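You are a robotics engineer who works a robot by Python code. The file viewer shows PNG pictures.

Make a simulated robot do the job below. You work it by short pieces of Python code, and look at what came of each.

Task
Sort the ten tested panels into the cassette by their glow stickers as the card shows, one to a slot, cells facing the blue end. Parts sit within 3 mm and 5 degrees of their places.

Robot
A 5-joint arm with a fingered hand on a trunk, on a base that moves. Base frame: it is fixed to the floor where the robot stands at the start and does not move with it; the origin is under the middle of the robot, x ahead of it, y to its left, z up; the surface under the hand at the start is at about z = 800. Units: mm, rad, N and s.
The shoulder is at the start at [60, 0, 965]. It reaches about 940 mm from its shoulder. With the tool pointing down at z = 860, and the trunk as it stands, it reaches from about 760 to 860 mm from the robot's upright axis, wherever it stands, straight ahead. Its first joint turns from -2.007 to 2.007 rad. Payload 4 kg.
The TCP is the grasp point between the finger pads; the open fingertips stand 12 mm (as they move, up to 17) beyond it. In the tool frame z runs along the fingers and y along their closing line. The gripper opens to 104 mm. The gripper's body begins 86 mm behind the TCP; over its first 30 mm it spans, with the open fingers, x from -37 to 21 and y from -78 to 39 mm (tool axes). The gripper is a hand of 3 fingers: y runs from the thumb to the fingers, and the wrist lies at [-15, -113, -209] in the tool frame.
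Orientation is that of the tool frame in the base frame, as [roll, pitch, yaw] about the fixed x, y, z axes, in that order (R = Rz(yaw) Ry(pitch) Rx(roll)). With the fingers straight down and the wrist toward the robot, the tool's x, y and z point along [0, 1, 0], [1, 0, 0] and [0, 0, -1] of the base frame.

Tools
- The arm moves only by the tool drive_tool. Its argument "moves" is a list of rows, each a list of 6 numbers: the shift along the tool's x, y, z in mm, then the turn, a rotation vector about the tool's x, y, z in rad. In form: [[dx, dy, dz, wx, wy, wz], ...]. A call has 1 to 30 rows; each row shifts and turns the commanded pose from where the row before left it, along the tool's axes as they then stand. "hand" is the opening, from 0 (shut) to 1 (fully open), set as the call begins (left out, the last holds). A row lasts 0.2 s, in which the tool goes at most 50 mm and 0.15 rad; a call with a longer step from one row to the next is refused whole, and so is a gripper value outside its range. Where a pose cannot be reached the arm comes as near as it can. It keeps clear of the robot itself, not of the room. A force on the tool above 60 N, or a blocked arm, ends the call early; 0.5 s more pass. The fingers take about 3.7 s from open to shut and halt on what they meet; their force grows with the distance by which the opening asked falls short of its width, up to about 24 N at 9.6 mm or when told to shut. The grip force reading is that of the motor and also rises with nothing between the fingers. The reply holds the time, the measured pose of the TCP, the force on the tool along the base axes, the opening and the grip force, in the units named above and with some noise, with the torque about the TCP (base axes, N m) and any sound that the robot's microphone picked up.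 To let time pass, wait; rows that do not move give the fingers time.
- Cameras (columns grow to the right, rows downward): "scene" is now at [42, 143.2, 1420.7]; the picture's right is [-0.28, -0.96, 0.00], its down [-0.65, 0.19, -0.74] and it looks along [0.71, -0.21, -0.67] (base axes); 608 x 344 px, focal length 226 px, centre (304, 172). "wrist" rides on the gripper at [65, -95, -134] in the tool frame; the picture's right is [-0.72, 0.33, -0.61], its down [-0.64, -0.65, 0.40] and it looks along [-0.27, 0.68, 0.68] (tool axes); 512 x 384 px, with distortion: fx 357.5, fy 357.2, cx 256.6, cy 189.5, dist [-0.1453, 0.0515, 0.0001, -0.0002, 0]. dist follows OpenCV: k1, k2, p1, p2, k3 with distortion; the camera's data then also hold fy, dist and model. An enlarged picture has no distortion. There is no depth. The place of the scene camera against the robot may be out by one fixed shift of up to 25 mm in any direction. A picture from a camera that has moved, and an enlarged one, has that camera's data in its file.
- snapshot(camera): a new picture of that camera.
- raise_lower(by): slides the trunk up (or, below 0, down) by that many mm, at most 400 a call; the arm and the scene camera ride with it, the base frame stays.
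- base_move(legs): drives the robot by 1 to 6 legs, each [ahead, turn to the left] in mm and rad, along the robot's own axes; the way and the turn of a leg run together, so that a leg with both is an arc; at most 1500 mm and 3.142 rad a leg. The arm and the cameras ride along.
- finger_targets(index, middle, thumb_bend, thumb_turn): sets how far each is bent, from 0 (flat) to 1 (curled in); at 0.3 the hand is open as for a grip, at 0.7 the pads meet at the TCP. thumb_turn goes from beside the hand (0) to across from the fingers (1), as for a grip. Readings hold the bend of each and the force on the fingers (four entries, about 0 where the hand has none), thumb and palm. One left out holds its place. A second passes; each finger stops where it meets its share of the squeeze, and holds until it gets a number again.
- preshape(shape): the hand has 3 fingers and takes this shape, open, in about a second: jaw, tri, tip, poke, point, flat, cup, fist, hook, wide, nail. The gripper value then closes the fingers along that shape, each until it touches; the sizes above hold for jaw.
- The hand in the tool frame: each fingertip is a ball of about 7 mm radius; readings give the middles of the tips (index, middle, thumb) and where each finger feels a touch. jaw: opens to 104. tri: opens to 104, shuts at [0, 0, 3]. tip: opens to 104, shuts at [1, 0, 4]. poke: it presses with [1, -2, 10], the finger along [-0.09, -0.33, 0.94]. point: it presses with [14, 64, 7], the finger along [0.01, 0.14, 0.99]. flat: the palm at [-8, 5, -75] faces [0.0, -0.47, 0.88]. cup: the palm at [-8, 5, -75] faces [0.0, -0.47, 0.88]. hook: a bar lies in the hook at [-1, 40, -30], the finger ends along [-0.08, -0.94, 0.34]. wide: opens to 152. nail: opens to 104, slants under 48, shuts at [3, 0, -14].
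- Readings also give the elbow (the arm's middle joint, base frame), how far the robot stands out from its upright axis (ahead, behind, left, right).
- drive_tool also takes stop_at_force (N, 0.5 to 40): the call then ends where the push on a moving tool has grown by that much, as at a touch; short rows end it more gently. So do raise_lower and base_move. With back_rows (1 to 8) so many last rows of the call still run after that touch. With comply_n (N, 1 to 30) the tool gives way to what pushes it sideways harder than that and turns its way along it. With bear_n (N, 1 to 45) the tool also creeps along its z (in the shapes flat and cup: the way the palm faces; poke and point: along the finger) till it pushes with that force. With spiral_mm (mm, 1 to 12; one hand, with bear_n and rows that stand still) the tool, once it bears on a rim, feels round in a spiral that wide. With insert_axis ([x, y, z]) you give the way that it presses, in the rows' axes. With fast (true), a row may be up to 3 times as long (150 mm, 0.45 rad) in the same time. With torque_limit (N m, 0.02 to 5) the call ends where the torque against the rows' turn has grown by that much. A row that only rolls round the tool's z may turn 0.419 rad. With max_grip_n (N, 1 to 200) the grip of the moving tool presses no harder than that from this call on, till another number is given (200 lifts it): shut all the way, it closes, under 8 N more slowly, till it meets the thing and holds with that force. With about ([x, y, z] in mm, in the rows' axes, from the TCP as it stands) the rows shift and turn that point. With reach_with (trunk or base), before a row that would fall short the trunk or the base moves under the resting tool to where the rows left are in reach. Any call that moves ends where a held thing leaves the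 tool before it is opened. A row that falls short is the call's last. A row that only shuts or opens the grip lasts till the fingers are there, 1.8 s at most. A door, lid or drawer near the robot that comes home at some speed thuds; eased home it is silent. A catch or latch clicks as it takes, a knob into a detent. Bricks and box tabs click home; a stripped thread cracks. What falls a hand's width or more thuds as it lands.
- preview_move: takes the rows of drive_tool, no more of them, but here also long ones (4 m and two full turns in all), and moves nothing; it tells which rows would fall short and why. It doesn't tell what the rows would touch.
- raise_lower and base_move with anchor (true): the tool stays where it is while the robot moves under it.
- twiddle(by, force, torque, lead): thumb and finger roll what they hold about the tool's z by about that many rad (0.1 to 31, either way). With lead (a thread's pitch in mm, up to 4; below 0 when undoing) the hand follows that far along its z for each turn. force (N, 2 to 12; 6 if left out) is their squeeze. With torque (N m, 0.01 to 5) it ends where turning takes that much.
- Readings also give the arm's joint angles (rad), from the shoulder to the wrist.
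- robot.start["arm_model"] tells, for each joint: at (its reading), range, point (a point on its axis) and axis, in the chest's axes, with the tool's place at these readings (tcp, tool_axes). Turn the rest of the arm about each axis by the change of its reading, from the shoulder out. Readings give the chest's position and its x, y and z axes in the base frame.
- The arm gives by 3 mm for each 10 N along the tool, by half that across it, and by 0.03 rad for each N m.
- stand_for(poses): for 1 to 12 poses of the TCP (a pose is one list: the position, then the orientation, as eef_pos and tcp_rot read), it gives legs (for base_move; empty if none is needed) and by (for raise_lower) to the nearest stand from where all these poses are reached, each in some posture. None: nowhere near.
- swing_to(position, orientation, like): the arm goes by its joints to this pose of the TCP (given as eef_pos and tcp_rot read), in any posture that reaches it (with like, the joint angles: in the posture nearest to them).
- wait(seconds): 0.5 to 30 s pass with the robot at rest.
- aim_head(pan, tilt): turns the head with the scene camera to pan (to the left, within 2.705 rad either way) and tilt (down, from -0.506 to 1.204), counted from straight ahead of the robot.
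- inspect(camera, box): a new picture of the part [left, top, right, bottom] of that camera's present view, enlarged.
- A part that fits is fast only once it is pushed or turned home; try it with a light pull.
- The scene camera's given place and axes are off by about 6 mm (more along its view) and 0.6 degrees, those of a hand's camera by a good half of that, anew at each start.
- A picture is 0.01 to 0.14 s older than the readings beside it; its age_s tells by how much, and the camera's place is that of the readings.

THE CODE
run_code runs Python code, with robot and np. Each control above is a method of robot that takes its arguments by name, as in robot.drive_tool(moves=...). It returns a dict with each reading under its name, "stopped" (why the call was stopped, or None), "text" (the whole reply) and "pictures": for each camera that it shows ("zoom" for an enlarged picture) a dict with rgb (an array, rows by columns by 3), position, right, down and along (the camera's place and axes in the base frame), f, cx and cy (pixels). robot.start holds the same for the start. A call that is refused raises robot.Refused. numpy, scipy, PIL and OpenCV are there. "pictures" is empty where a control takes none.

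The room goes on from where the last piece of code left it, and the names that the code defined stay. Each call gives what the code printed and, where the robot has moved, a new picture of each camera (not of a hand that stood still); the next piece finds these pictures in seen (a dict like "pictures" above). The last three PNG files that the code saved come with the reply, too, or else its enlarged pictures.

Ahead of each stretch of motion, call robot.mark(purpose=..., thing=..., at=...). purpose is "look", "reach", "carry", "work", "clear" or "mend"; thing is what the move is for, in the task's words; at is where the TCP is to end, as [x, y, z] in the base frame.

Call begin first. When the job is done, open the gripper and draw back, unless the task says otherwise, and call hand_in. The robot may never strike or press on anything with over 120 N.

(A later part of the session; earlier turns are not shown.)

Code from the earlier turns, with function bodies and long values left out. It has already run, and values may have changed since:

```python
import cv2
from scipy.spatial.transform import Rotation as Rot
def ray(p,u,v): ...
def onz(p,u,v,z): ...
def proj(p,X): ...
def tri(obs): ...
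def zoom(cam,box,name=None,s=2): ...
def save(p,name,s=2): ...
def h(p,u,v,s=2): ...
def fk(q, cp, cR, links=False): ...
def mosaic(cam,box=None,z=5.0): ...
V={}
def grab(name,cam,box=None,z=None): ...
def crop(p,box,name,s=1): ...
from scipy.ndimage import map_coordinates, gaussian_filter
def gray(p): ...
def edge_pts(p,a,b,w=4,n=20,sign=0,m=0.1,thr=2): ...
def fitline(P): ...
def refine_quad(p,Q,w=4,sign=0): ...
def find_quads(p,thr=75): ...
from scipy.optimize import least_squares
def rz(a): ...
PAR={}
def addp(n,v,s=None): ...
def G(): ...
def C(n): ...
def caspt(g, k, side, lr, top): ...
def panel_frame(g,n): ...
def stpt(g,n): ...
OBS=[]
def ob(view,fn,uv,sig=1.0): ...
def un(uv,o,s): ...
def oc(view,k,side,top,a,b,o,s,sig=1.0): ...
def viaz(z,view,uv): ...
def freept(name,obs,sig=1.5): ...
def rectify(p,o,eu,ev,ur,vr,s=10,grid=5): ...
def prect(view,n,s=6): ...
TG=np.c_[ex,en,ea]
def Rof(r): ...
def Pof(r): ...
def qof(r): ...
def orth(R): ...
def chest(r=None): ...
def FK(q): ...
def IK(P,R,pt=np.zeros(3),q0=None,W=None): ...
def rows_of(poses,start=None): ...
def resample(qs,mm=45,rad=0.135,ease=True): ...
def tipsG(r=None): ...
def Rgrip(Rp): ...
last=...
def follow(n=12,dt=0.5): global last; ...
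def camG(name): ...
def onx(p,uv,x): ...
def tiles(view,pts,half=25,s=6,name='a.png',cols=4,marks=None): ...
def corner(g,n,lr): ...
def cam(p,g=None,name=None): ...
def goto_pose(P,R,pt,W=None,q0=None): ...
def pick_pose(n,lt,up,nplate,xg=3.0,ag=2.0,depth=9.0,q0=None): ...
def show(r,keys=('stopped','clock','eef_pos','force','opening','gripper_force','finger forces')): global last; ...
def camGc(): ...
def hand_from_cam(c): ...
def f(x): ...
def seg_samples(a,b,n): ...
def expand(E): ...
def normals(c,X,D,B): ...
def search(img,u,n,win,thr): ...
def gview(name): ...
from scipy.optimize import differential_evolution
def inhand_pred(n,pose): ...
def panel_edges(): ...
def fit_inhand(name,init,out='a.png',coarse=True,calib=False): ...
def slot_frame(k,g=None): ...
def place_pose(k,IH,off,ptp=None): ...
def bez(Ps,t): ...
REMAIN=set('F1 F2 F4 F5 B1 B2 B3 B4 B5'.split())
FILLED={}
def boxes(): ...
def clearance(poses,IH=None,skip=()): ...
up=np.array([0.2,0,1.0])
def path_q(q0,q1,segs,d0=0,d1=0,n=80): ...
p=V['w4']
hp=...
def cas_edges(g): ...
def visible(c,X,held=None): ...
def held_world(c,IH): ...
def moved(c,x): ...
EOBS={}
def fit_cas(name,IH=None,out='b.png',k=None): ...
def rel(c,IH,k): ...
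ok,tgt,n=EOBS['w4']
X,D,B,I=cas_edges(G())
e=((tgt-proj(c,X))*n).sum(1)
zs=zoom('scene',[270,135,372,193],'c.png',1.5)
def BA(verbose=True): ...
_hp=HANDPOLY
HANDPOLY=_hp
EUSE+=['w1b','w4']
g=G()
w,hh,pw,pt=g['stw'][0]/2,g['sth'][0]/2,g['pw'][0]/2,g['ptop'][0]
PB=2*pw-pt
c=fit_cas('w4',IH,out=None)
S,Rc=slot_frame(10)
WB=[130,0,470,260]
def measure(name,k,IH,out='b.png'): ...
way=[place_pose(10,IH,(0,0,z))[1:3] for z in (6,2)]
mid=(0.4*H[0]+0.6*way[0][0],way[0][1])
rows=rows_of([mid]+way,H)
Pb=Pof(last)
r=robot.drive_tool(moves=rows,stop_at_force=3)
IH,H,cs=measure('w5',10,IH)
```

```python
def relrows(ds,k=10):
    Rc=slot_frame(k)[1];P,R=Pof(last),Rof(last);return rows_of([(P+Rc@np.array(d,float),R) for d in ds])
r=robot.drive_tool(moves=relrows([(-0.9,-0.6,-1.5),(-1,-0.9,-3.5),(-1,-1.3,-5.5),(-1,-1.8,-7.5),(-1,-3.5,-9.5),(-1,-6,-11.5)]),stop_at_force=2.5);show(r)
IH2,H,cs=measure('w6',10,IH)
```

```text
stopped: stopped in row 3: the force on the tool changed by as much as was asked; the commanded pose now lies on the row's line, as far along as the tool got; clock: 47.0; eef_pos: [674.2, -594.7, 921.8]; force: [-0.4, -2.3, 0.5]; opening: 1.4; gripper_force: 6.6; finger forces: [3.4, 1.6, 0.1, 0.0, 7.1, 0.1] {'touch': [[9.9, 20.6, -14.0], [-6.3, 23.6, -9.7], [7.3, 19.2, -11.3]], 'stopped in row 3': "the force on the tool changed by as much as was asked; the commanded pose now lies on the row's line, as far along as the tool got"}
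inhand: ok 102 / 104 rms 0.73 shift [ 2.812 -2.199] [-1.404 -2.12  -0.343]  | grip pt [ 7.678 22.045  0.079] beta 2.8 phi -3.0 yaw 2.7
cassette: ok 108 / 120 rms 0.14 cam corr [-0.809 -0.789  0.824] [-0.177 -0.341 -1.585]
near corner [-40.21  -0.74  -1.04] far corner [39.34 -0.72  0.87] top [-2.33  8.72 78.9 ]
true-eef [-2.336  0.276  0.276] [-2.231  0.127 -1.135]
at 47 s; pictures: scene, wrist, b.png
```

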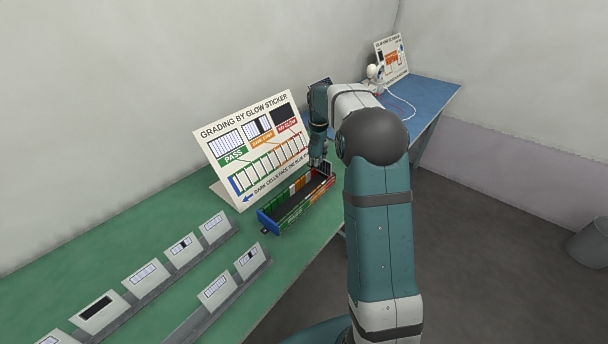

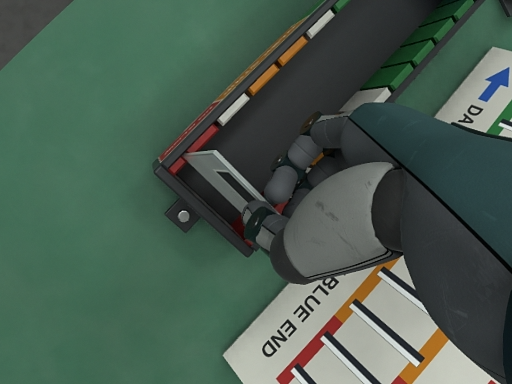

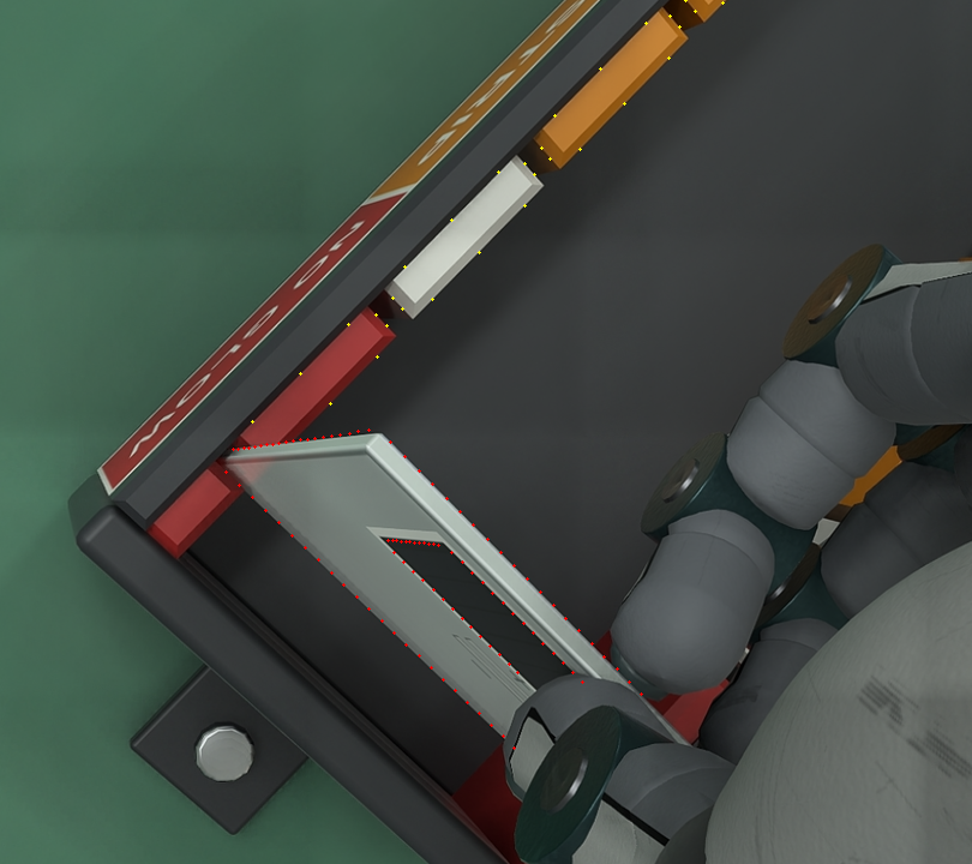

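```python
print(r['text']);print(tipsG(),np.array(r['touch'])@TG)
zs2=zoom('scene',[270,135,372,193]);save(np.hstack([zs['rgb'][60:320,210:420],zs2['rgb'][60:320,210:420]]),'c.png',3)
a=V['w5'];b=V['w6'];cx,cy=int(a['cx']),int(a['cy'])
save(np.hstack([p_['rgb'][cy-220:cy+130,cx-350:cx+130] for p_ in(a,b)]),'a.png',1.7)
zoom('wrist',[165,130,250,194],'b.png',2);
```

```text
clock: 47.0
eef_pos: [674.2, -594.7, 921.8]
tcp_rot: [-2.427, 0.071, -3.116]
force: [-0.4, -2.3, 0.5]
torque: [0.0, -0.03, -0.01]
opening: 1.4
gripper_force: 6.6
shape: fingers
bend: [0.7, 0.63, 0.81, 1.0]
finger forces: [3.4, 1.6, 0.1, 0.0, 7.1, 0.1]
fingertips: [[8.0, 27.2, -19.9], [-9.9, 29.2, -15.2], [6.6, 15.0, -8.3]]
touch: [[9.9, 20.6, -14.0], [-6.3, 23.6, -9.7], [7.3, 19.2, -11.3]]
joint angles: [0.143, 0.522, 0.0, 1.398, 0.0, 1.122, -2.344]
elbow: [415.7, -307.9, 1240.8]
joints allow a turn about the tool's z of: [0.0, 0.0]
trunk travel left (down, up): [-478.0, 512.0]
robot x, y, heading: [224.0, -136.2, -0.605]
stands out: [654.0, 286.0, 326.0, 326.0]
chest position: [221.0, -134.8, 964.8]
chest axes: [[0.822, -0.5694, -0.0001], [0.5694, 0.822, 0.0001], [0.0001, -0.0002, 1.0]]
head pan, tilt: [-0.284, 0.738]
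stopped in row 3: the force on the tool changed by as much as was asked; the commanded pose now lies on the row's line, as far along as the tool got
[[ 8.    33.699  0.476]
 [-9.9   32.468  5.432]
 [ 6.6   16.975  2.398]] [[ 9.9   24.877  1.216]
 [-6.3   24.686  6.455]
 [ 7.3   22.134  2.53 ]]
at 47 s; pictures: c.png, a.png, b.png
```

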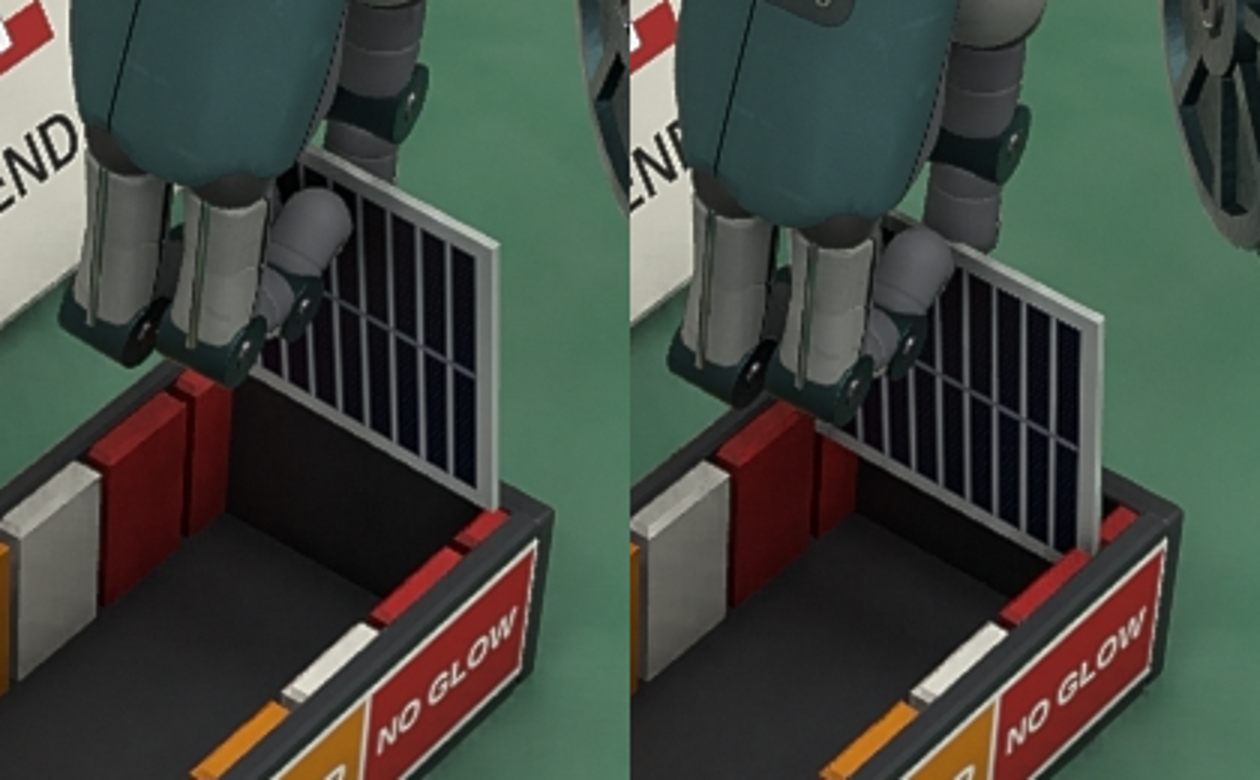

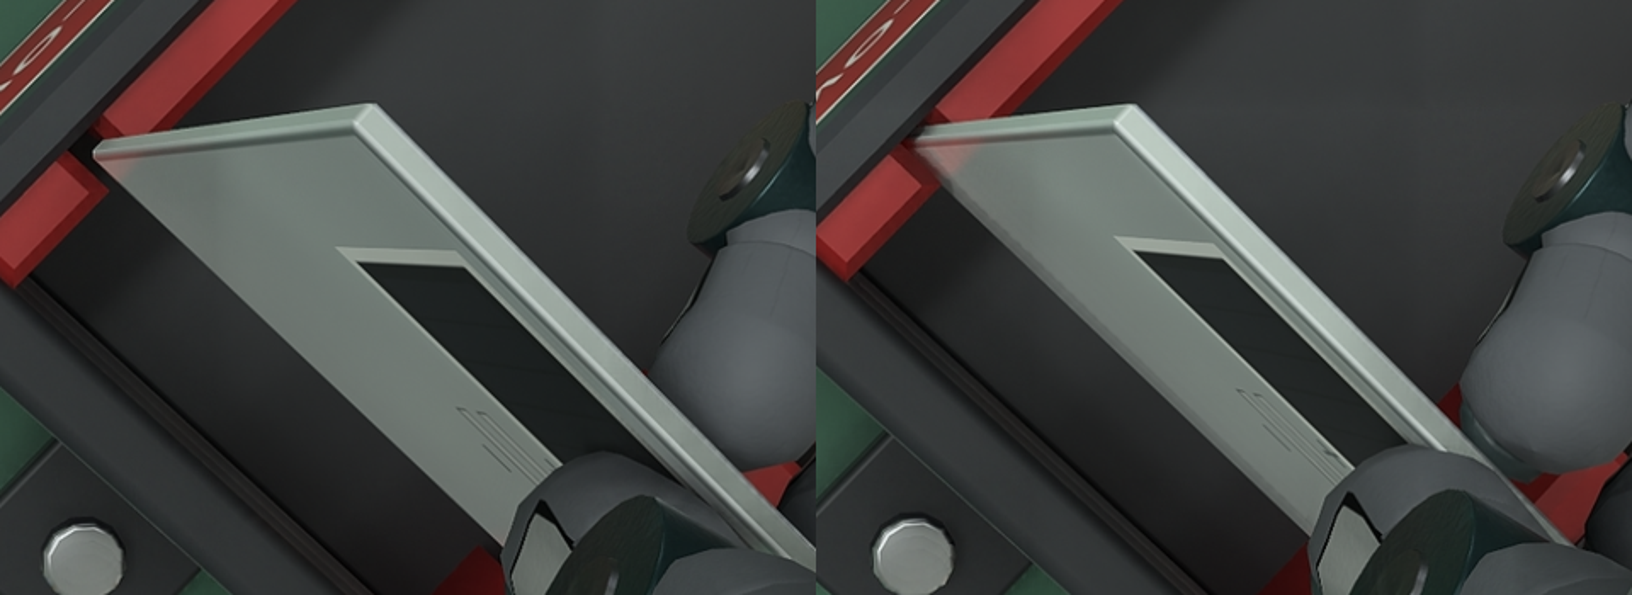

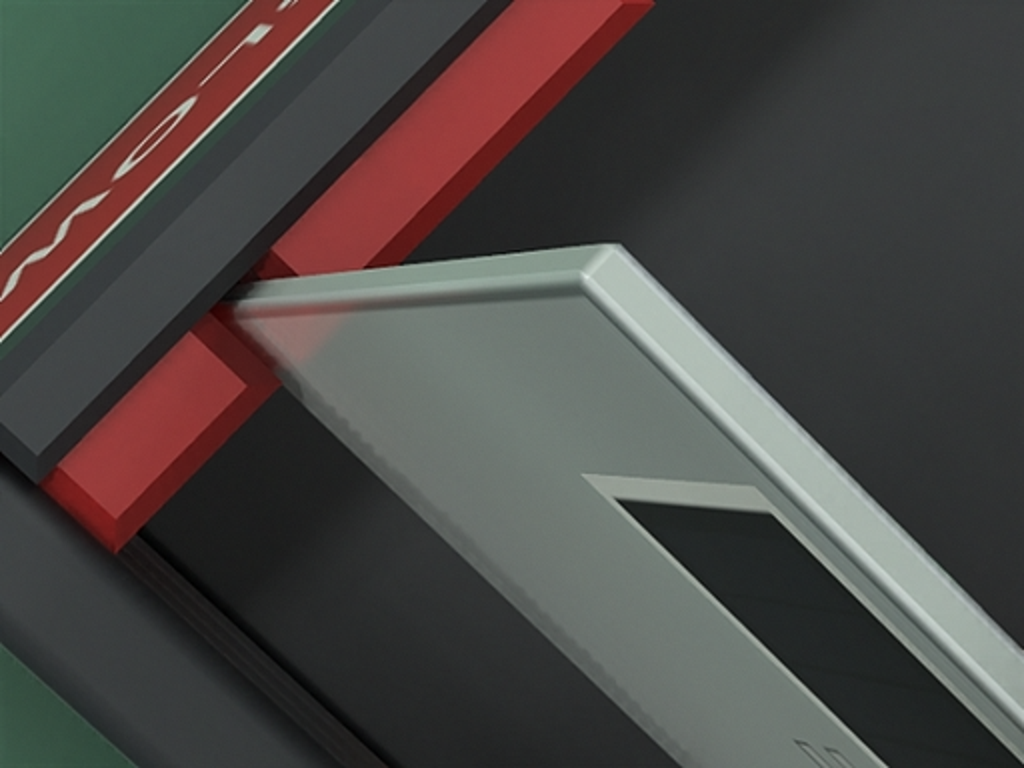

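```python
def fit_inhand(name,init,out=None,coarse=True,dz=0.01,edges=None):
    c=gview(name);E=panel_edges();X,D,B,I=expand(E if edges is None else [E[i] for i in edges]);o0,R0_=init;piv=np.array([1,0,pt-9.])
    def T(x): R=R0_@Rot.from_rotvec(x[3:6]).as_matrix();return o0+R0_@piv+x[:3]-R@piv,R
    x=np.zeros(6)
    if coarse:
        im=gaussian_filter(c['g'],1.2)
        def sc(x):
            o,R=T(x);u,n=normals(c,X@R.T+o,D@R.T,B@R.T)
            f_=lambda q:map_coordinates(im,[q[:,1],q[:,0]],order=1,mode='nearest')
            d=f_(u+2*n)-f_(u-2*n);return -np.mean(np.sign(d)*np.sqrt(np.abs(d)))
        x=differential_evolution(sc,[(-5,5),(-3,3),(-dz,dz),(-.05,.05),(-.22,.22),(-.07,.07)],seed=1,popsize=20,maxiter=80,tol=1e-3,polish=False,x0=x).x
    for win in (4,3,2,2):
        o,R=T(x);u,n=normals(c,X@R.T+o,D@R.T,B@R.T);d,ok=search(c['g'],u,n,win,3);tgt=u+d[:,None]*n
        def f(x):
            o,R=T(x);e=((proj(c,X@R.T+o)-tgt)*n).sum(1)[ok];return np.r_[np.sign(e)*np.sqrt(2*(np.sqrt(1+e*e)-1)),x[2]/dz,x[3]/0.02]
        s=least_squares(f,x);x=s.x
    o,R=T(x)
    print('inhand: ok',ok.sum(),'/',len(ok),'rms %.2f'%np.sqrt(np.mean(s.fun[:-2]**2)),'shift',x[:3].round(1),np.degrees(x[3:6]).round(1),'| grip pt',(o+R@piv).round(1),'beta %.1f phi %.1f yaw %.1f'%tuple(np.degrees([R[1,2],R[0,2],R[1,1]])))
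    if out:
        im=cv2.resize(c['rgb'],None,fx=1.5,fy=1.5,interpolation=cv2.INTER_CUBIC);uu=(proj(c,X@R.T+o)+.5)*1.5-.5
        for q,k in zip(uu,ok): cv2.circle(im,tuple(np.round(q).astype(int)),1,(255,0,0) if k else (0,0,255),-1)
        lo=np.maximum(uu.min(0)-60,0).astype(int);hi=(uu.max(0)+60).astype(int);save(im[lo[1]:hi[1],lo[0]:hi[0]],out,1)
    return o,R
fit_inhand('w5',IH,dz=6)
IH2=fit_inhand('w6',(IH[0]-IH[1][:,2]*8,IH[1]),dz=6,out='a.png');c=fit_cas('w6',IH2,out=None);cs=rel(c,IH2,10)
```

```text
inhand: ok 104 / 104 rms 0.08 shift [ 0.2 -0.1 -1.2] [-0.1 -0.1  0.1] | grip pt [ 5.1 24.1 -1.1] beta 4.8 phi -4.4 yaw 2.4
inhand: ok 103 / 104 rms 0.10 shift [ 0.8 -0.3  1.7] [-0.6 -1.6 -0.3] | grip pt [ 6.3 23.3  9.8] beta 3.3 phi -3.9 yaw 2.8
cassette: ok 108 / 120 rms 0.14 cam corr [-0.809 -0.789  0.824] [-0.177 -0.341 -1.585]
near corner [-39.26  -0.6  -10.03] far corner [40.31 -0.75 -9.29] top [-0.19  9.45 69.27]
at 47 s; pictures: a.png
```

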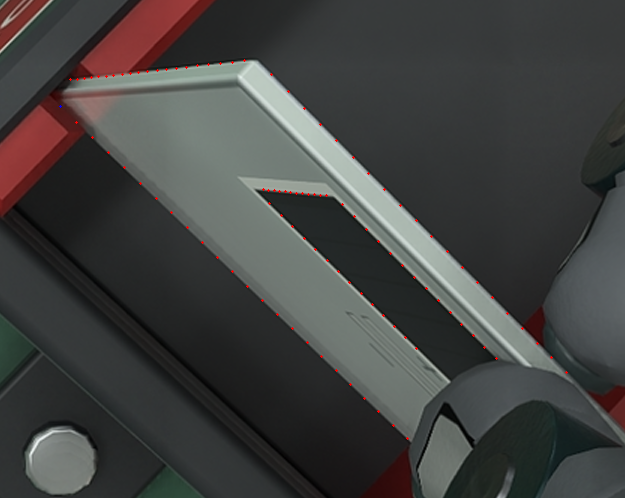

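```python
r=robot.drive_tool(moves=relrows([(0,-2.5,0),(0,-5,-0.7),(0,-7,-2),(0,-8.5,-4.5),(0,-9.3,-8),(0,-9.5,-13),(0,-9.5,-19),(0,-9.5,-25),(0,-9.5,-29),(0,-9.5,-31)]));show(r);print(tipsG())
def measure(name,k,IH,out='b.png',dz=1.0,edges=None):
    grab(name,'wrist',WB,4);IH=fit_inhand(name,IH,dz=dz,edges=edges);c=fit_cas(name,IH,out=out);cs=rel(c,IH,k)
    H=hand_from_cam(c);print('true-eef',(H[0]-Pof(last)).round(1),(Rot.from_matrix(H[1]@Rof(last).T).as_rotvec()*1e3).round(1));return IH,H,cs
IH3,H,cs=measure('w7',10,IH2,edges=[0,1,3,4,5])
```

```text
stopped: None; clock: 49.2; eef_pos: [672.7, -603.0, 890.9]; force: [-0.5, -1.3, 1.6]; opening: 0.3; gripper_force: 6.8; finger forces: [1.8, 4.2, 0.0, 0.0, 7.5, 0.0] {'touch': [[11.2, 20.7, -14.0], [-6.0, 24.1, -8.3], [6.7, 19.2, -11.8]]}
[[  7.     32.345  -2.047]
 [-10.3    32.967   5.933]
 [  5.9    17.176   1.799]]
inhand: ok 70 / 80 rms 0.18 shift [-0.3  1.  -0.1] [ 0.2 -6.  -0.1] | grip pt [ 6.  24.3  9.7] beta -2.7 phi -3.7 yaw 2.9
cassette: ok 85 / 96 rms 0.20 cam corr [-0.788 -0.733  1.148] [-0.142 -0.674 -0.931]
near corner [-39.21  -0.56 -40.78] far corner [ 40.36  -0.79 -40.45] top [ 0.25  1.13 38.94]
true-eef [-0.9  0.2  0.7] [-2.6  0.5 -3.5]
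at 49 s; pictures: scene, wrist, b.png
```

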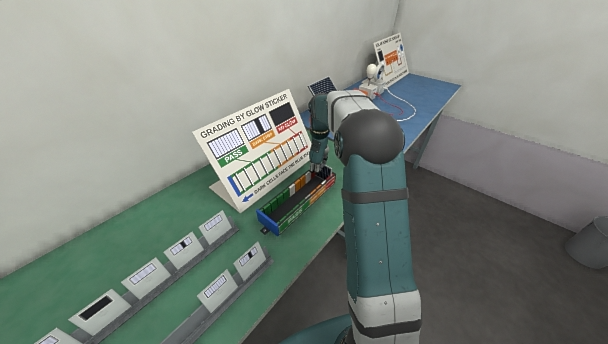

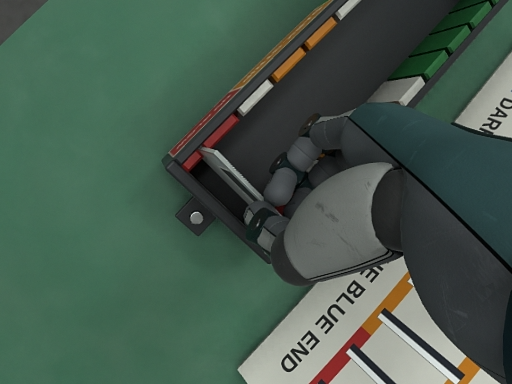

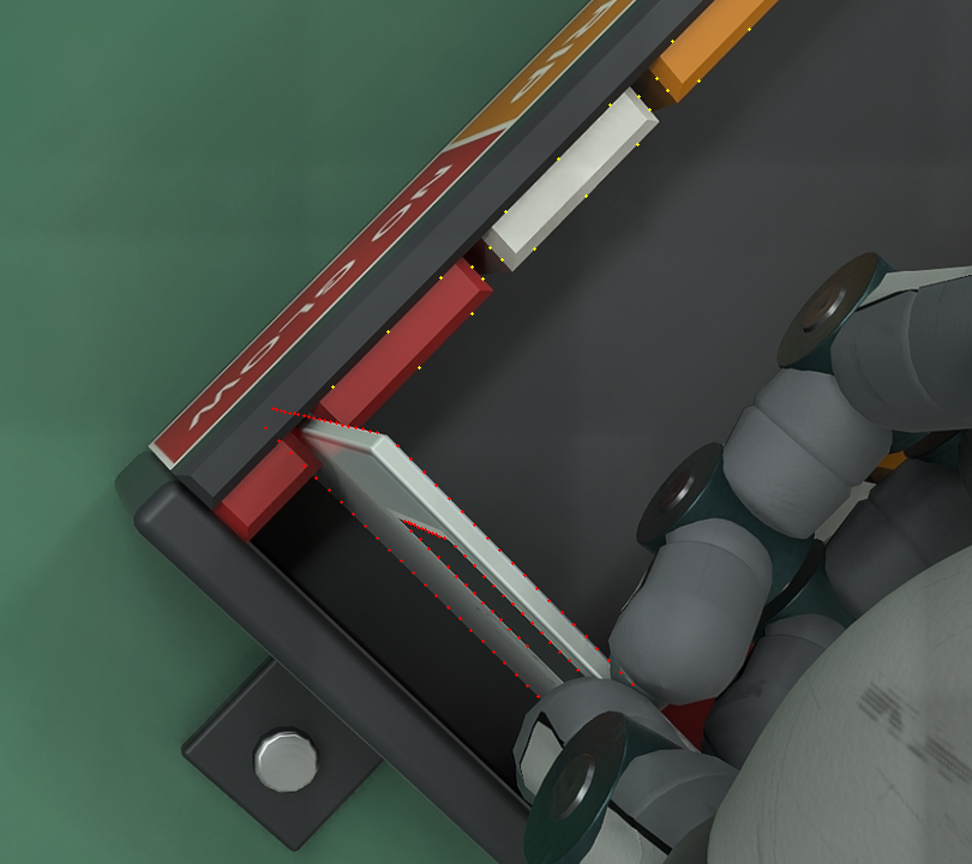

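```python
LT=13.0;DEP=10.0
def fit_rack(name,n,out='a.png'):
    grab(name,'wrist',[140,110,320,270],4);gray(V[name]);c0=cam(V[name]);o,R=panel_frame(G(),n);E=panel_edges()
    E=[E[0],(E[1][0],(E[1][1][0],E[1][1][1],-48),16,E[1][3]),E[3],E[4],E[5]];X,D,B,I=expand(E);X=X@R.T+o;D=D@R.T;B=B@R.T;im=gaussian_filter(c0['g'],1.2)
    mv=lambda x:moved(c0,np.r_[x[0],x[1],0,0,0,0])
    def sc(x):
        u,nn=normals(mv(x),X,D,B);f_=lambda q:map_coordinates(im,[q[:,1],q[:,0]],order=1,mode='nearest')
        d=f_(u+2*nn)-f_(u-2*nn);return -np.mean(np.sign(d)*np.sqrt(np.abs(d)))
    gr=[(a,b) for a in np.arange(-5,5.1,.25) for b in np.arange(-6,6.1,.3)];x=np.array(gr[int(np.argmin([sc(x) for x in gr]))])
    x=np.r_[x,0,0,0,0]
    for win in(3,2):
        u,nn=normals(moved(c0,x),X,D,B);d,ok=search(c0['g'],u,nn,win,3);tgt=u+d[:,None]*nn
        def f(x):
            e=((proj(moved(c0,x),X)-tgt)*nn).sum(1)[ok];return np.r_[np.sign(e)*np.sqrt(2*(np.sqrt(1+e*e)-1)),x[:3]/[2,2,.8],x[3:]/0.002]
        s=least_squares(f,x,x_scale=[1,1,1,.003,.003,.003]);x=s.x
    c=moved(c0,x);H=hand_from_cam(c)
    print('rack: ok',ok.sum(),'/',len(ok),'rms %.2f'%np.sqrt(np.mean(s.fun[:-6]**2)),'corr',x[:3].round(1),'true-eef',(H[0]-Pof(last)).round(1),'top centre in G',((o+R@[1.2,0,pt]-H[0])@(H[1]@TG)).round(1))
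    if out:
        im=c['rgb'].copy();uu=proj(c,X)
        for q,k in zip(uu,ok): cv2.circle(im,tuple(np.round(q).astype(int)),1,(255,0,0) if k else (0,0,255),-1)
        save(im,out,0.9)
    return H
def plan_to_hover(n,kfrom):
    q0=IK(Pof(last),Rof(last))[0];P=FK(q0)[0];q1,p1,r1,e=pick_pose(n,LT,28,18.5,depth=DEP);Rc=slot_frame(1)[1]
    A=P+Rc@[0,3,22];zt=945
    segs=[[P,P+Rc@[0,3,2],A],[A,A+[0,0,zt-A[2]],[A[0],A[1]+0.2*(p1[1]-A[1]),zt],[p1[0]+15,p1[1]-0.2*(p1[1]-A[1]),zt],p1+up*(zt-p1[2]),p1]]
    qs=path_q(q0,q1,segs,d0=35,d1=15,n=160)
    i=next(i for i,q in enumerate(qs) if FK(q)[0][2]>P[2]+5)
    return [FK(qs[i])]+resample(qs[i:]),p1
def release(k,n,what):
    robot.mark(purpose='clear',thing=f'{what} in slot {k}',at=(Pof(last)+[0,3,30]).round().tolist())
    r=robot.finger_targets(thumb_bend=0.77,thumb_turn=1.0);show(r);print(tipsG().round(1).tolist());FILLED[k]=n
def go_hover(n,k,what):
    poses,p1=plan_to_hover(n,k);cl=clearance(poses);print(cl)
    assert min(c_[0] for c_ in cl[2:])>=7
    robot.mark(purpose='reach',thing=what,at=p1.round().tolist())
    r=robot.drive_tool(moves=rows_of(poses));show(r);print('err',(Pof(r)-p1).round(1))
    return fit_rack('r'+n,n)
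release(10,'F3','no-glow panel')
assert last['finger forces'][4]<0.5 and last['opening']>8
H=go_hover('B2',10,'no-glow panel (back rack, second from left)')
```

```text
stopped: None; clock: 50.1; eef_pos: [674.1, -601.5, 890.4]; force: [-0.3, -0.1, -0.5]; opening: 11.3; gripper_force: 0.1; finger forces: [0.1, 0.0, 0.0, 0.0, 0.1, 0.0] {'mean force': [-0.31, -0.76, 0.55]}
[[6.3, 32.3, -1.0], [-10.3, 33.0, 5.9], [3.7, 6.8, 1.5]]
[(4, 'slot10'), (22, 'slot10'), (44, 'slot10'), (62, 'cas'), (65, 'cas'), (67, 'cas'), (69, 'cas'), (66, 'blue'), (51, 'B5'), (35, 'B5'), (30, 'B5'), (29, 'B5'), (29, 'B4'), (30, 'B4'), (31, 'B4'), (32, 'B3'), (32, 'B3'), (29, 'B2'), (21, 'B2'), (12, 'B2')]
stopped: None; clock: 54.7; eef_pos: [771.3, 115.9, 907.6]; force: [-0.2, 0.2, 0.7]; opening: 11.7; gripper_force: 0.0; finger forces: [0.1, 0.0, 0.1, 0.1, 0.0, 0.0] 
err [-0.1  0.2 -1.6]
rack: ok 76 / 76 rms 0.65 corr [ 0. -0.  0.] true-eef [-1.2 -0.7  1.5] top centre in G [ 5.6 19.1 19.4]
at 55 s; pictures: scene, wrist, a.png
```

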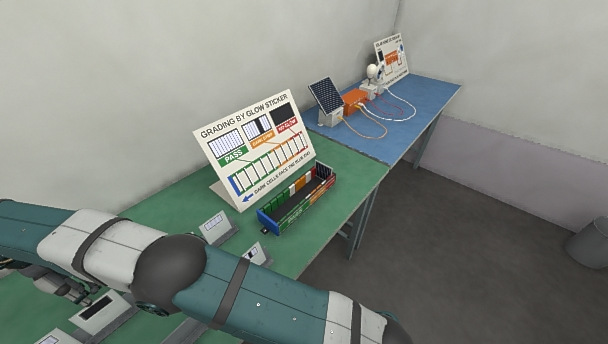

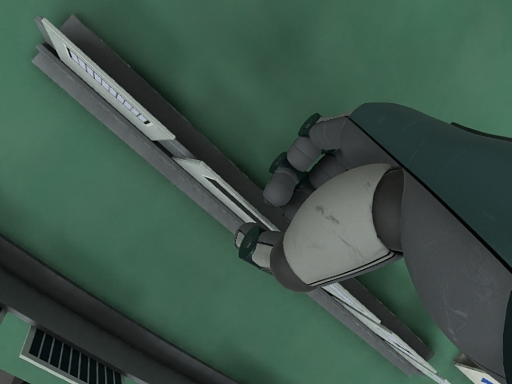

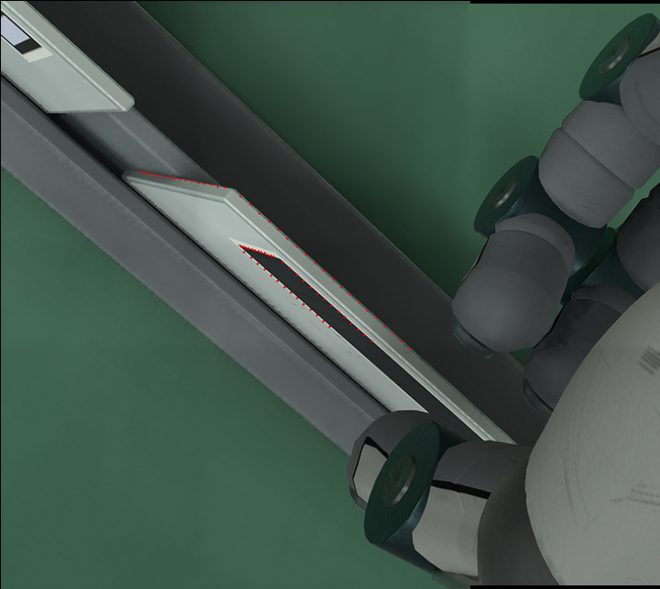

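```python
import scipy.optimize as so
def least_squares(f,x0,**kw):
    x0=np.array(x0,float);x0[np.abs(x0)<1e-6]=0
    return so.least_squares(f,x0,**kw)
def grasp(n,H,what):
    global GP
    way=[pick_pose(n,LT,u_,nn,depth=DEP)[1:3] for u_,nn in [(23,19),(15,19),(7,20),(2,22.5),(0,25.5),(0,27)]]
    robot.mark(purpose='reach',thing=what,at=way[-1][0].round().tolist());Pb=Pof(last)
    r=robot.drive_tool(moves=rows_of(way,(H[0],Rof(last))));show(r);GP=(H[0]+Pof(r)-Pb,way[-1][1]);print('err',(GP[0]-way[-1][0]).round(1))
    assert r['stopped'] is None and np.linalg.norm(r['force'])<4
    r=robot.finger_targets(thumb_bend=0.88,thumb_turn=1.0);show(r);print(tipsG().round(1).tolist())
grasp('B2',H,'no-glow panel (back rack, second from left)')
grab('gB2','wrist',[150,120,320,250],4);IH=fit_inhand('gB2',inhand_pred('B2',GP),out='a.png',dz=2,edges=[0,1,3,4,5])
```

```text
stopped: None; clock: 56.4; eef_pos: [755.5, 115.8, 885.4]; force: [0.3, -0.9, 0.8]; opening: 11.7; gripper_force: 0.0; finger forces: [0.0, 0.0, 0.1, 0.0, 0.1, 0.0] 
err [-1.4 -1.   2.8]
stopped: None; clock: 57.3; eef_pos: [755.7, 115.7, 885.4]; force: [0.5, -0.1, 0.7]; opening: 1.4; gripper_force: 7.8; finger forces: [5.8, 1.9, 0.1, 0.0, 7.4, 0.0] {'mean force': [0.46, -0.07, 0.26], 'touch': [[11.3, 20.7, -14.8], [-11.6, 25.3, -9.4], [5.0, 20.2, -12.2]]}
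[[7.8, 33.1, -0.9], [-9.8, 33.4, 6.9], [4.9, 17.3, 1.9]]
inhand: ok 80 / 80 rms 0.14 shift [-0.6  0.6 -2.7] [ 0.  -3.2  0.3] | grip pt [ 3.6 24.1  0.6] beta -1.0 phi -7.1 yaw -0.3
at 57 s; pictures: scene, wrist, a.png
```

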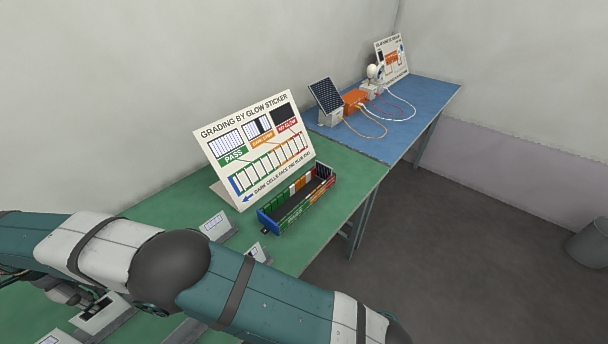

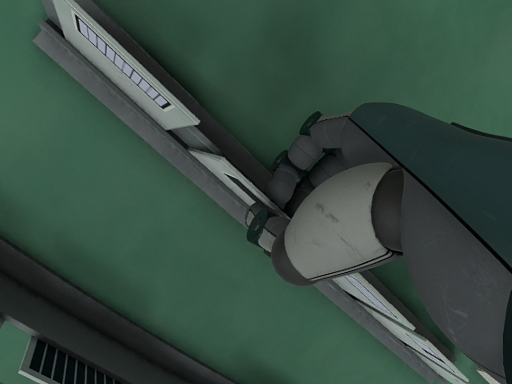

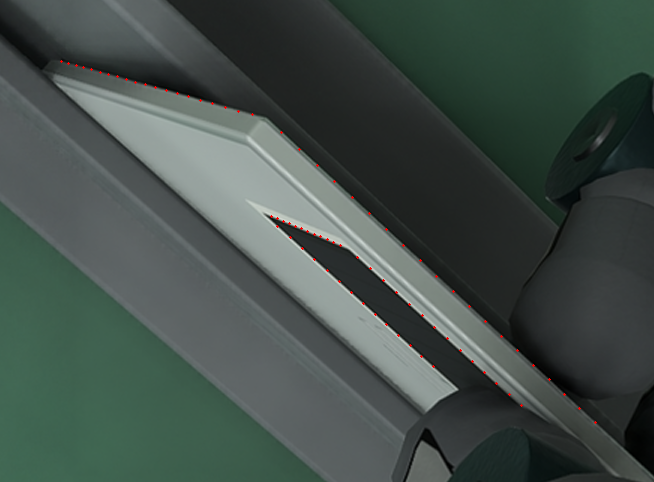

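```python
_boxes=boxes
def boxes():
    return _boxes()+[('card',np.array([790,-272,800.]),rz(-0.026)@Rot.from_rotvec([0,0.42,0]).as_matrix(),(0,-420,0),(5,5,320))]
def carry(n,k,IH,what,zh=7):
    global TGT
    REMAIN.discard(n);q0=IK(Pof(last),Rof(last))[0];P=FK(q0)[0];q1,p1,r1,e=place_pose(k,IH,(0,0,zh));print('tilt at slot',e.round(1))
    u_=rz(-0.026)@np.array([0.225,0,1.0])
    for za,hz in [(915,25),(925,30),(935,30),(945,30),(950,35),(955,40),(960,45)]:
        A=P+u_*(za-P[2]);zt=max(za+hz,p1[2]+25);dv=(p1-A)*[1,1,0]
        segs=[[P,A],[A,A+u_*hz,np.r_[(A+u_*hz+0.12*dv)[:2],zt],np.r_[(p1-0.2*dv)[:2],max(p1[2]+35,zt-15)],p1+[0,0,40],p1]]
        qs=path_q(q0,q1,segs,d0=(za-P[2])+18,d1=22,n=160)
        i=next(i for i,q in enumerate(qs) if FK(q)[0][2]>P[2]+12)
        poses=[(P+u_*4,FK(q0)[1]),FK(qs[i])]+resample(qs[i:]);cl=clearance([FK(q) for q in qs[::2]],IH,skip=('wall'+n[0],'lip'+n[0],'cas'))
        cw=clearance([FK(q) for q in qs if FK(q)[0][2]>P[2]+55][:-8],IH)
        if min(cl)[0]>=(11 if k>1 else 8) and min(cw)[0]>=6: break
    else: raise Exception(str((min(cl),min(cw))))
    print('lift to',za,'min clearance',min(cl),min(cw),'rows',len(poses))
    robot.mark(purpose='carry',thing=f'{what} to slot {k}',at=p1.round().tolist())
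    d=Pof(last)-P;m=len(poses);poses=[(p_+d*(1-max(0,j-3)/(m-4)),r_) for j,(p_,r_) in enumerate(poses)]
    r=robot.drive_tool(moves=rows_of(poses,(Pof(last),FK(q0)[1])));show(r);print('err',(Pof(r)-p1).round(1));TGT=p1
    assert r['stopped'] is None and r['finger forces'][4]>3
    return measure('c'+n,k,IH,dz=1.5)
IH,H,cs=carry('B2',9,IH,'no-glow panel')
```

```text
tilt at slot [-4.9  0.1 -0. ]
lift to 955 min clearance (12, 'B3') (12, 'B3') rows 21
stopped: None; clock: 62.1; eef_pos: [666.1, -568.6, 931.7]; force: [1.0, 0.8, -0.5]; opening: 1.4; gripper_force: 7.2; finger forces: [5.6, 1.6, 0.0, 0.1, 7.3, 0.0] {'touch': [[10.8, 20.8, -15.0], [-13.9, 25.5, -9.0], [5.0, 19.6, -12.0]]}
err [-3.3 -0.4  1. ]
inhand: ok 104 / 104 rms 0.17 shift [0.1 0.3 0.2] [-1.   3.5 -0.1] | grip pt [ 3.7 24.4  0.8] beta 2.5 phi -6.0 yaw -0.2
cassette: ok 107 / 119 rms 0.20 cam corr [-2.028  0.611  0.841] [ 0.036  0.45  -1.416]
near corner [-43.46  -3.97   8.56] far corner [36.1  -4.37 10.14] top [-5.18  7.71 88.02]
true-eef [-1.8  0.4  1.2] [-2.5 -0.6 -1.6]
at 62 s; pictures: scene, wrist, b.png
```

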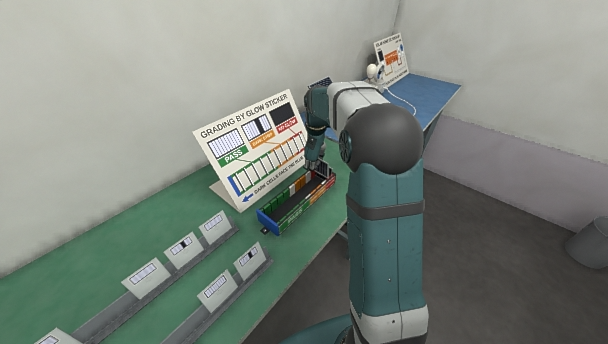

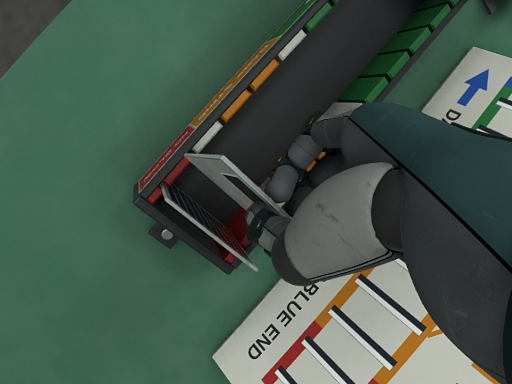

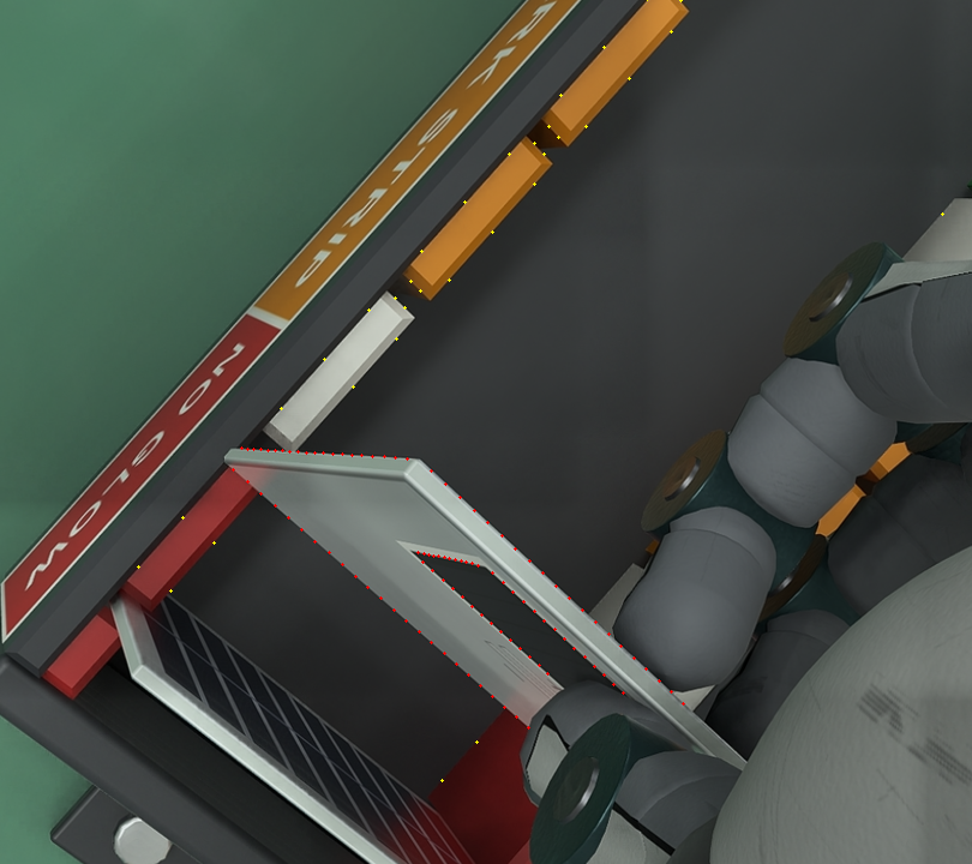

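```python
NM=[0]
def to_mouth(k,IH,H,what,z=2.0,out='b.png'):
    p1,r1=place_pose(k,IH,(0,0,z))[1:3];d=p1-H[0];dr=Rot.from_matrix(r1@H[1].T).as_rotvec()
    way=[(H[0]+d*[a,a,b],Rot.from_rotvec(dr*a).as_matrix()@H[1]) for a,b in[(.5,.2),(.9,.55),(1,1)]]
    robot.mark(purpose='carry',thing=f'{what} into slot {k}',at=(p1+[0,0,-43]).round().tolist());Pb=Pof(last)
    r=robot.drive_tool(moves=rows_of(way,H));show(r);print('asked',d.round(1),'got',(Pof(r)-Pb).round(1));NM[0]+=1
    return measure(f'm{NM[0]}',k,IH,dz=0.5,out=out)
IH,H,cs=to_mouth(9,IH,H,'no-glow panel')
```

```text
stopped: None; clock: 62.9; eef_pos: [670.6, -564.6, 923.2]; force: [-0.9, 0.5, -0.6]; opening: 1.4; gripper_force: 6.9; finger forces: [5.7, 1.6, 0.0, 0.0, 7.2, 0.0] {'touch': [[11.1, 21.4, -14.3], [-14.0, 25.5, -9.2], [4.9, 19.9, -11.7]]}
asked [ 5.3  2.9 -7.7] got [ 4.5  4.  -8.5]
inhand: ok 102 / 104 rms 0.14 shift [0. 0. 0.] [-0.1  0.1  0. ] | grip pt [ 3.7 24.4  0.9] beta 2.6 phi -6.0 yaw -0.2
cassette: ok 113 / 125 rms 0.25 cam corr [-0.575 -1.242  1.321] [-1.528 -1.853 -4.211]
near corner [-40.24   0.06   2.83] far corner [39.34 -0.04  2.88] top [-0.49 10.7  81.71]
true-eef [-1.5 -0.7  2.9] [-3.  -1.3 -4.8]
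at 63 s; pictures: scene, wrist, b.png
```

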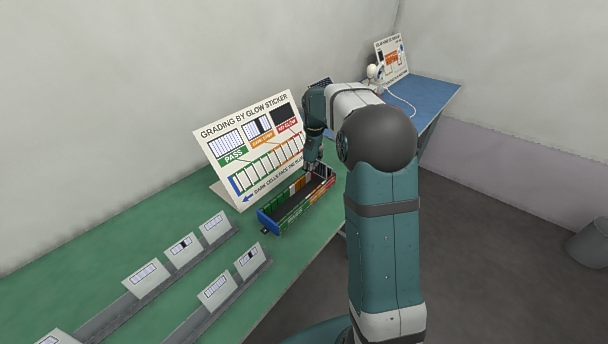

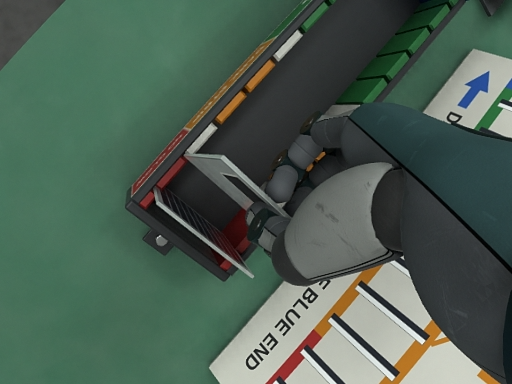

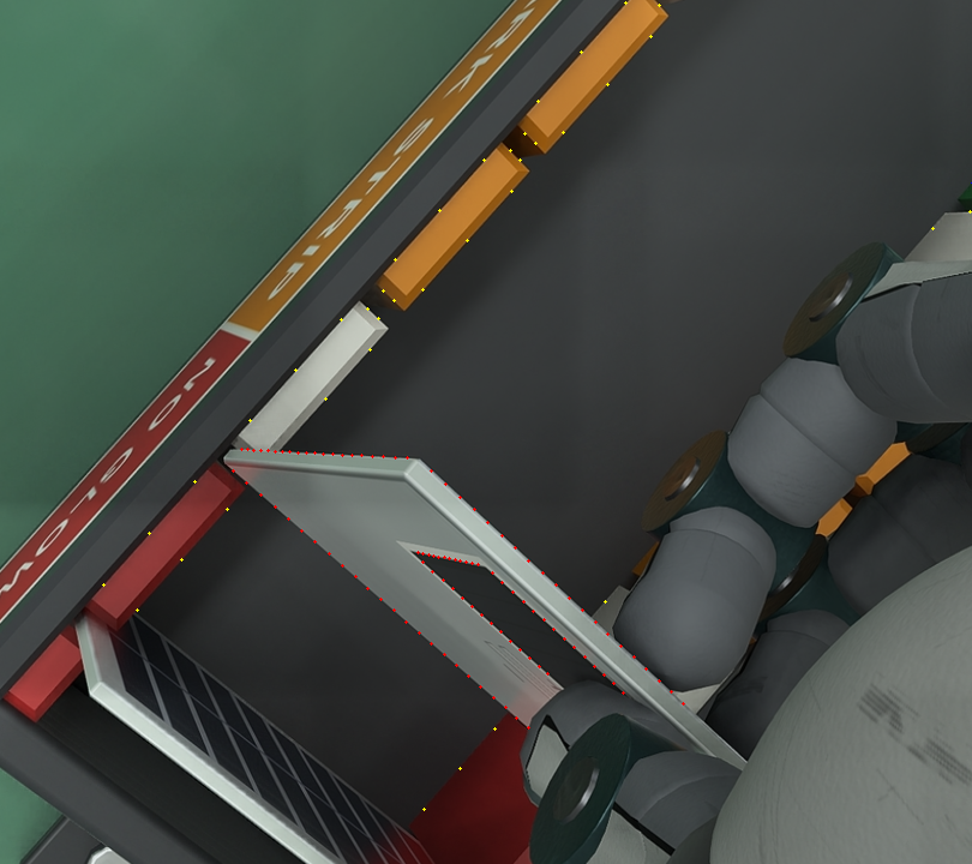

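```python
def insert(k,IH,cs,dend=41.5):
    m=(cs[0]+cs[1])/2;yt=cs[2][1]*0.88+m[1]*0.12;z0=m[2];dx=-m[0];sl=(cs[2][1]-m[1])/80
    y1=-m[1]-2*sl
    def yy(d): return y1+(-yt-y1)*np.clip((d-4.5)/12.0,0,1)
    ds=[(dx,-m[1],-0.5*z0)]+[(dx,yy(d),-z0-d) for d in (1.5,4.5,7.5)];Pb=Pof(last)
    r=robot.drive_tool(moves=relrows(ds));show(r);NM[0]+=1
    IH2,H,c2=measure(f'm{NM[0]}',k,IH,dz=6,out=None)
    dep=-(c2[0][2]+c2[1][2])/2
    if not(r['stopped'] is None and dep>4 and abs(c2[0][2]-c2[1][2])<2.5 and np.abs(c2[:2,1]).max()<1.4 and np.linalg.norm(r['force'])<4):
        fit_cas(f'm{NM[0]}',IH2);print('NOT ENTERED?');return IH2,H,c2,False
    yt=c2[2][1]*0.88;dx=-0.5*c2[2][0]
    ds=[(dx*min(1,(d-dep)/10),-yt*np.clip((d-dep)/9.0,0,1),-(d-dep)) for d in (dep+2.5,dep+5.5,dep+9,dep+15,dep+22,dend-5,dend-1.5,dend)]
    r=robot.drive_tool(moves=relrows(ds));show(r);NM[0]+=1
    IH3,H,c3=measure(f'm{NM[0]}',k,IH2,dz=3,edges=[0,1,3,4,5],out=None)
    okk=r['stopped'] is None and c3[2][2]<79.6-dend+4 and np.linalg.norm(r['force'])<8
    if not okk: fit_cas(f'm{NM[0]}',IH3)
    return IH3,H,c3,okk
IH,H,cs,okk=insert(9,IH,cs);print(okk);fit_cas(f'm{NM[0]}',IH);
```

```text
stopped: None; clock: 64.1; eef_pos: [670.3, -567.1, 913.9]; force: [0.3, -0.4, 0.0]; opening: 1.4; gripper_force: 7.1; finger forces: [5.6, 1.7, 0.0, 0.1, 7.2, 0.0] {'touch': [[11.5, 20.3, -13.5], [-13.4, 24.8, -9.1], [5.5, 20.2, -11.3]]}
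inhand: ok 101 / 104 rms 0.21 shift [-0.1 -0.1 -0. ] [-0.1 -0.7 -0.3] | grip pt [ 3.7 24.4  0.8] beta 1.9 phi -5.9 yaw 0.1
cassette: ok 102 / 114 rms 0.20 cam corr [-0.886 -0.78   0.664] [-0.643 -0.851 -1.025]
near corner [-39.62  -0.62  -7.55] far corner [39.96 -0.84 -7.45] top [ 0.1   9.02 71.48]
true-eef [-0.6  0.3  2. ] [-3.3  0.4 -1.7]
stopped: None; clock: 66.1; eef_pos: [671.5, -575.1, 880.1]; force: [-0.3, 0.4, 0.0]; opening: 1.3; gripper_force: 8.7; finger forces: [5.2, 3.0, 0.0, 0.0, 7.8, 0.0] {'touch': [[10.6, 20.8, -15.5], [-7.8, 24.6, -9.1], [4.8, 18.6, -12.8]]}
inhand: ok 70 / 80 rms 0.17 shift [ 0.9 -0.6 -2.3] [ 0.4 -7.  -0.3] | grip pt [ 4.5 23.8 -1.5] beta -5.1 phi -6.3 yaw 0.3
cassette: ok 88 / 99 rms 0.21 cam corr [-0.965 -0.769  1.449] [ 0.188 -0.17  -1.199]
near corner [-41.27  -0.24 -40.31] far corner [ 38.3   -0.89 -40.82] top [-0.97 -0.48 39.01]
true-eef [-2.1  0.3  0.9] [-1.7 -0.1 -0.7]
True
cassette: ok 88 / 99 rms 0.21 cam corr [-0.965 -0.769  1.449] [ 0.188 -0.17  -1.199]
at 66 s; pictures: scene, wrist, b.png
```

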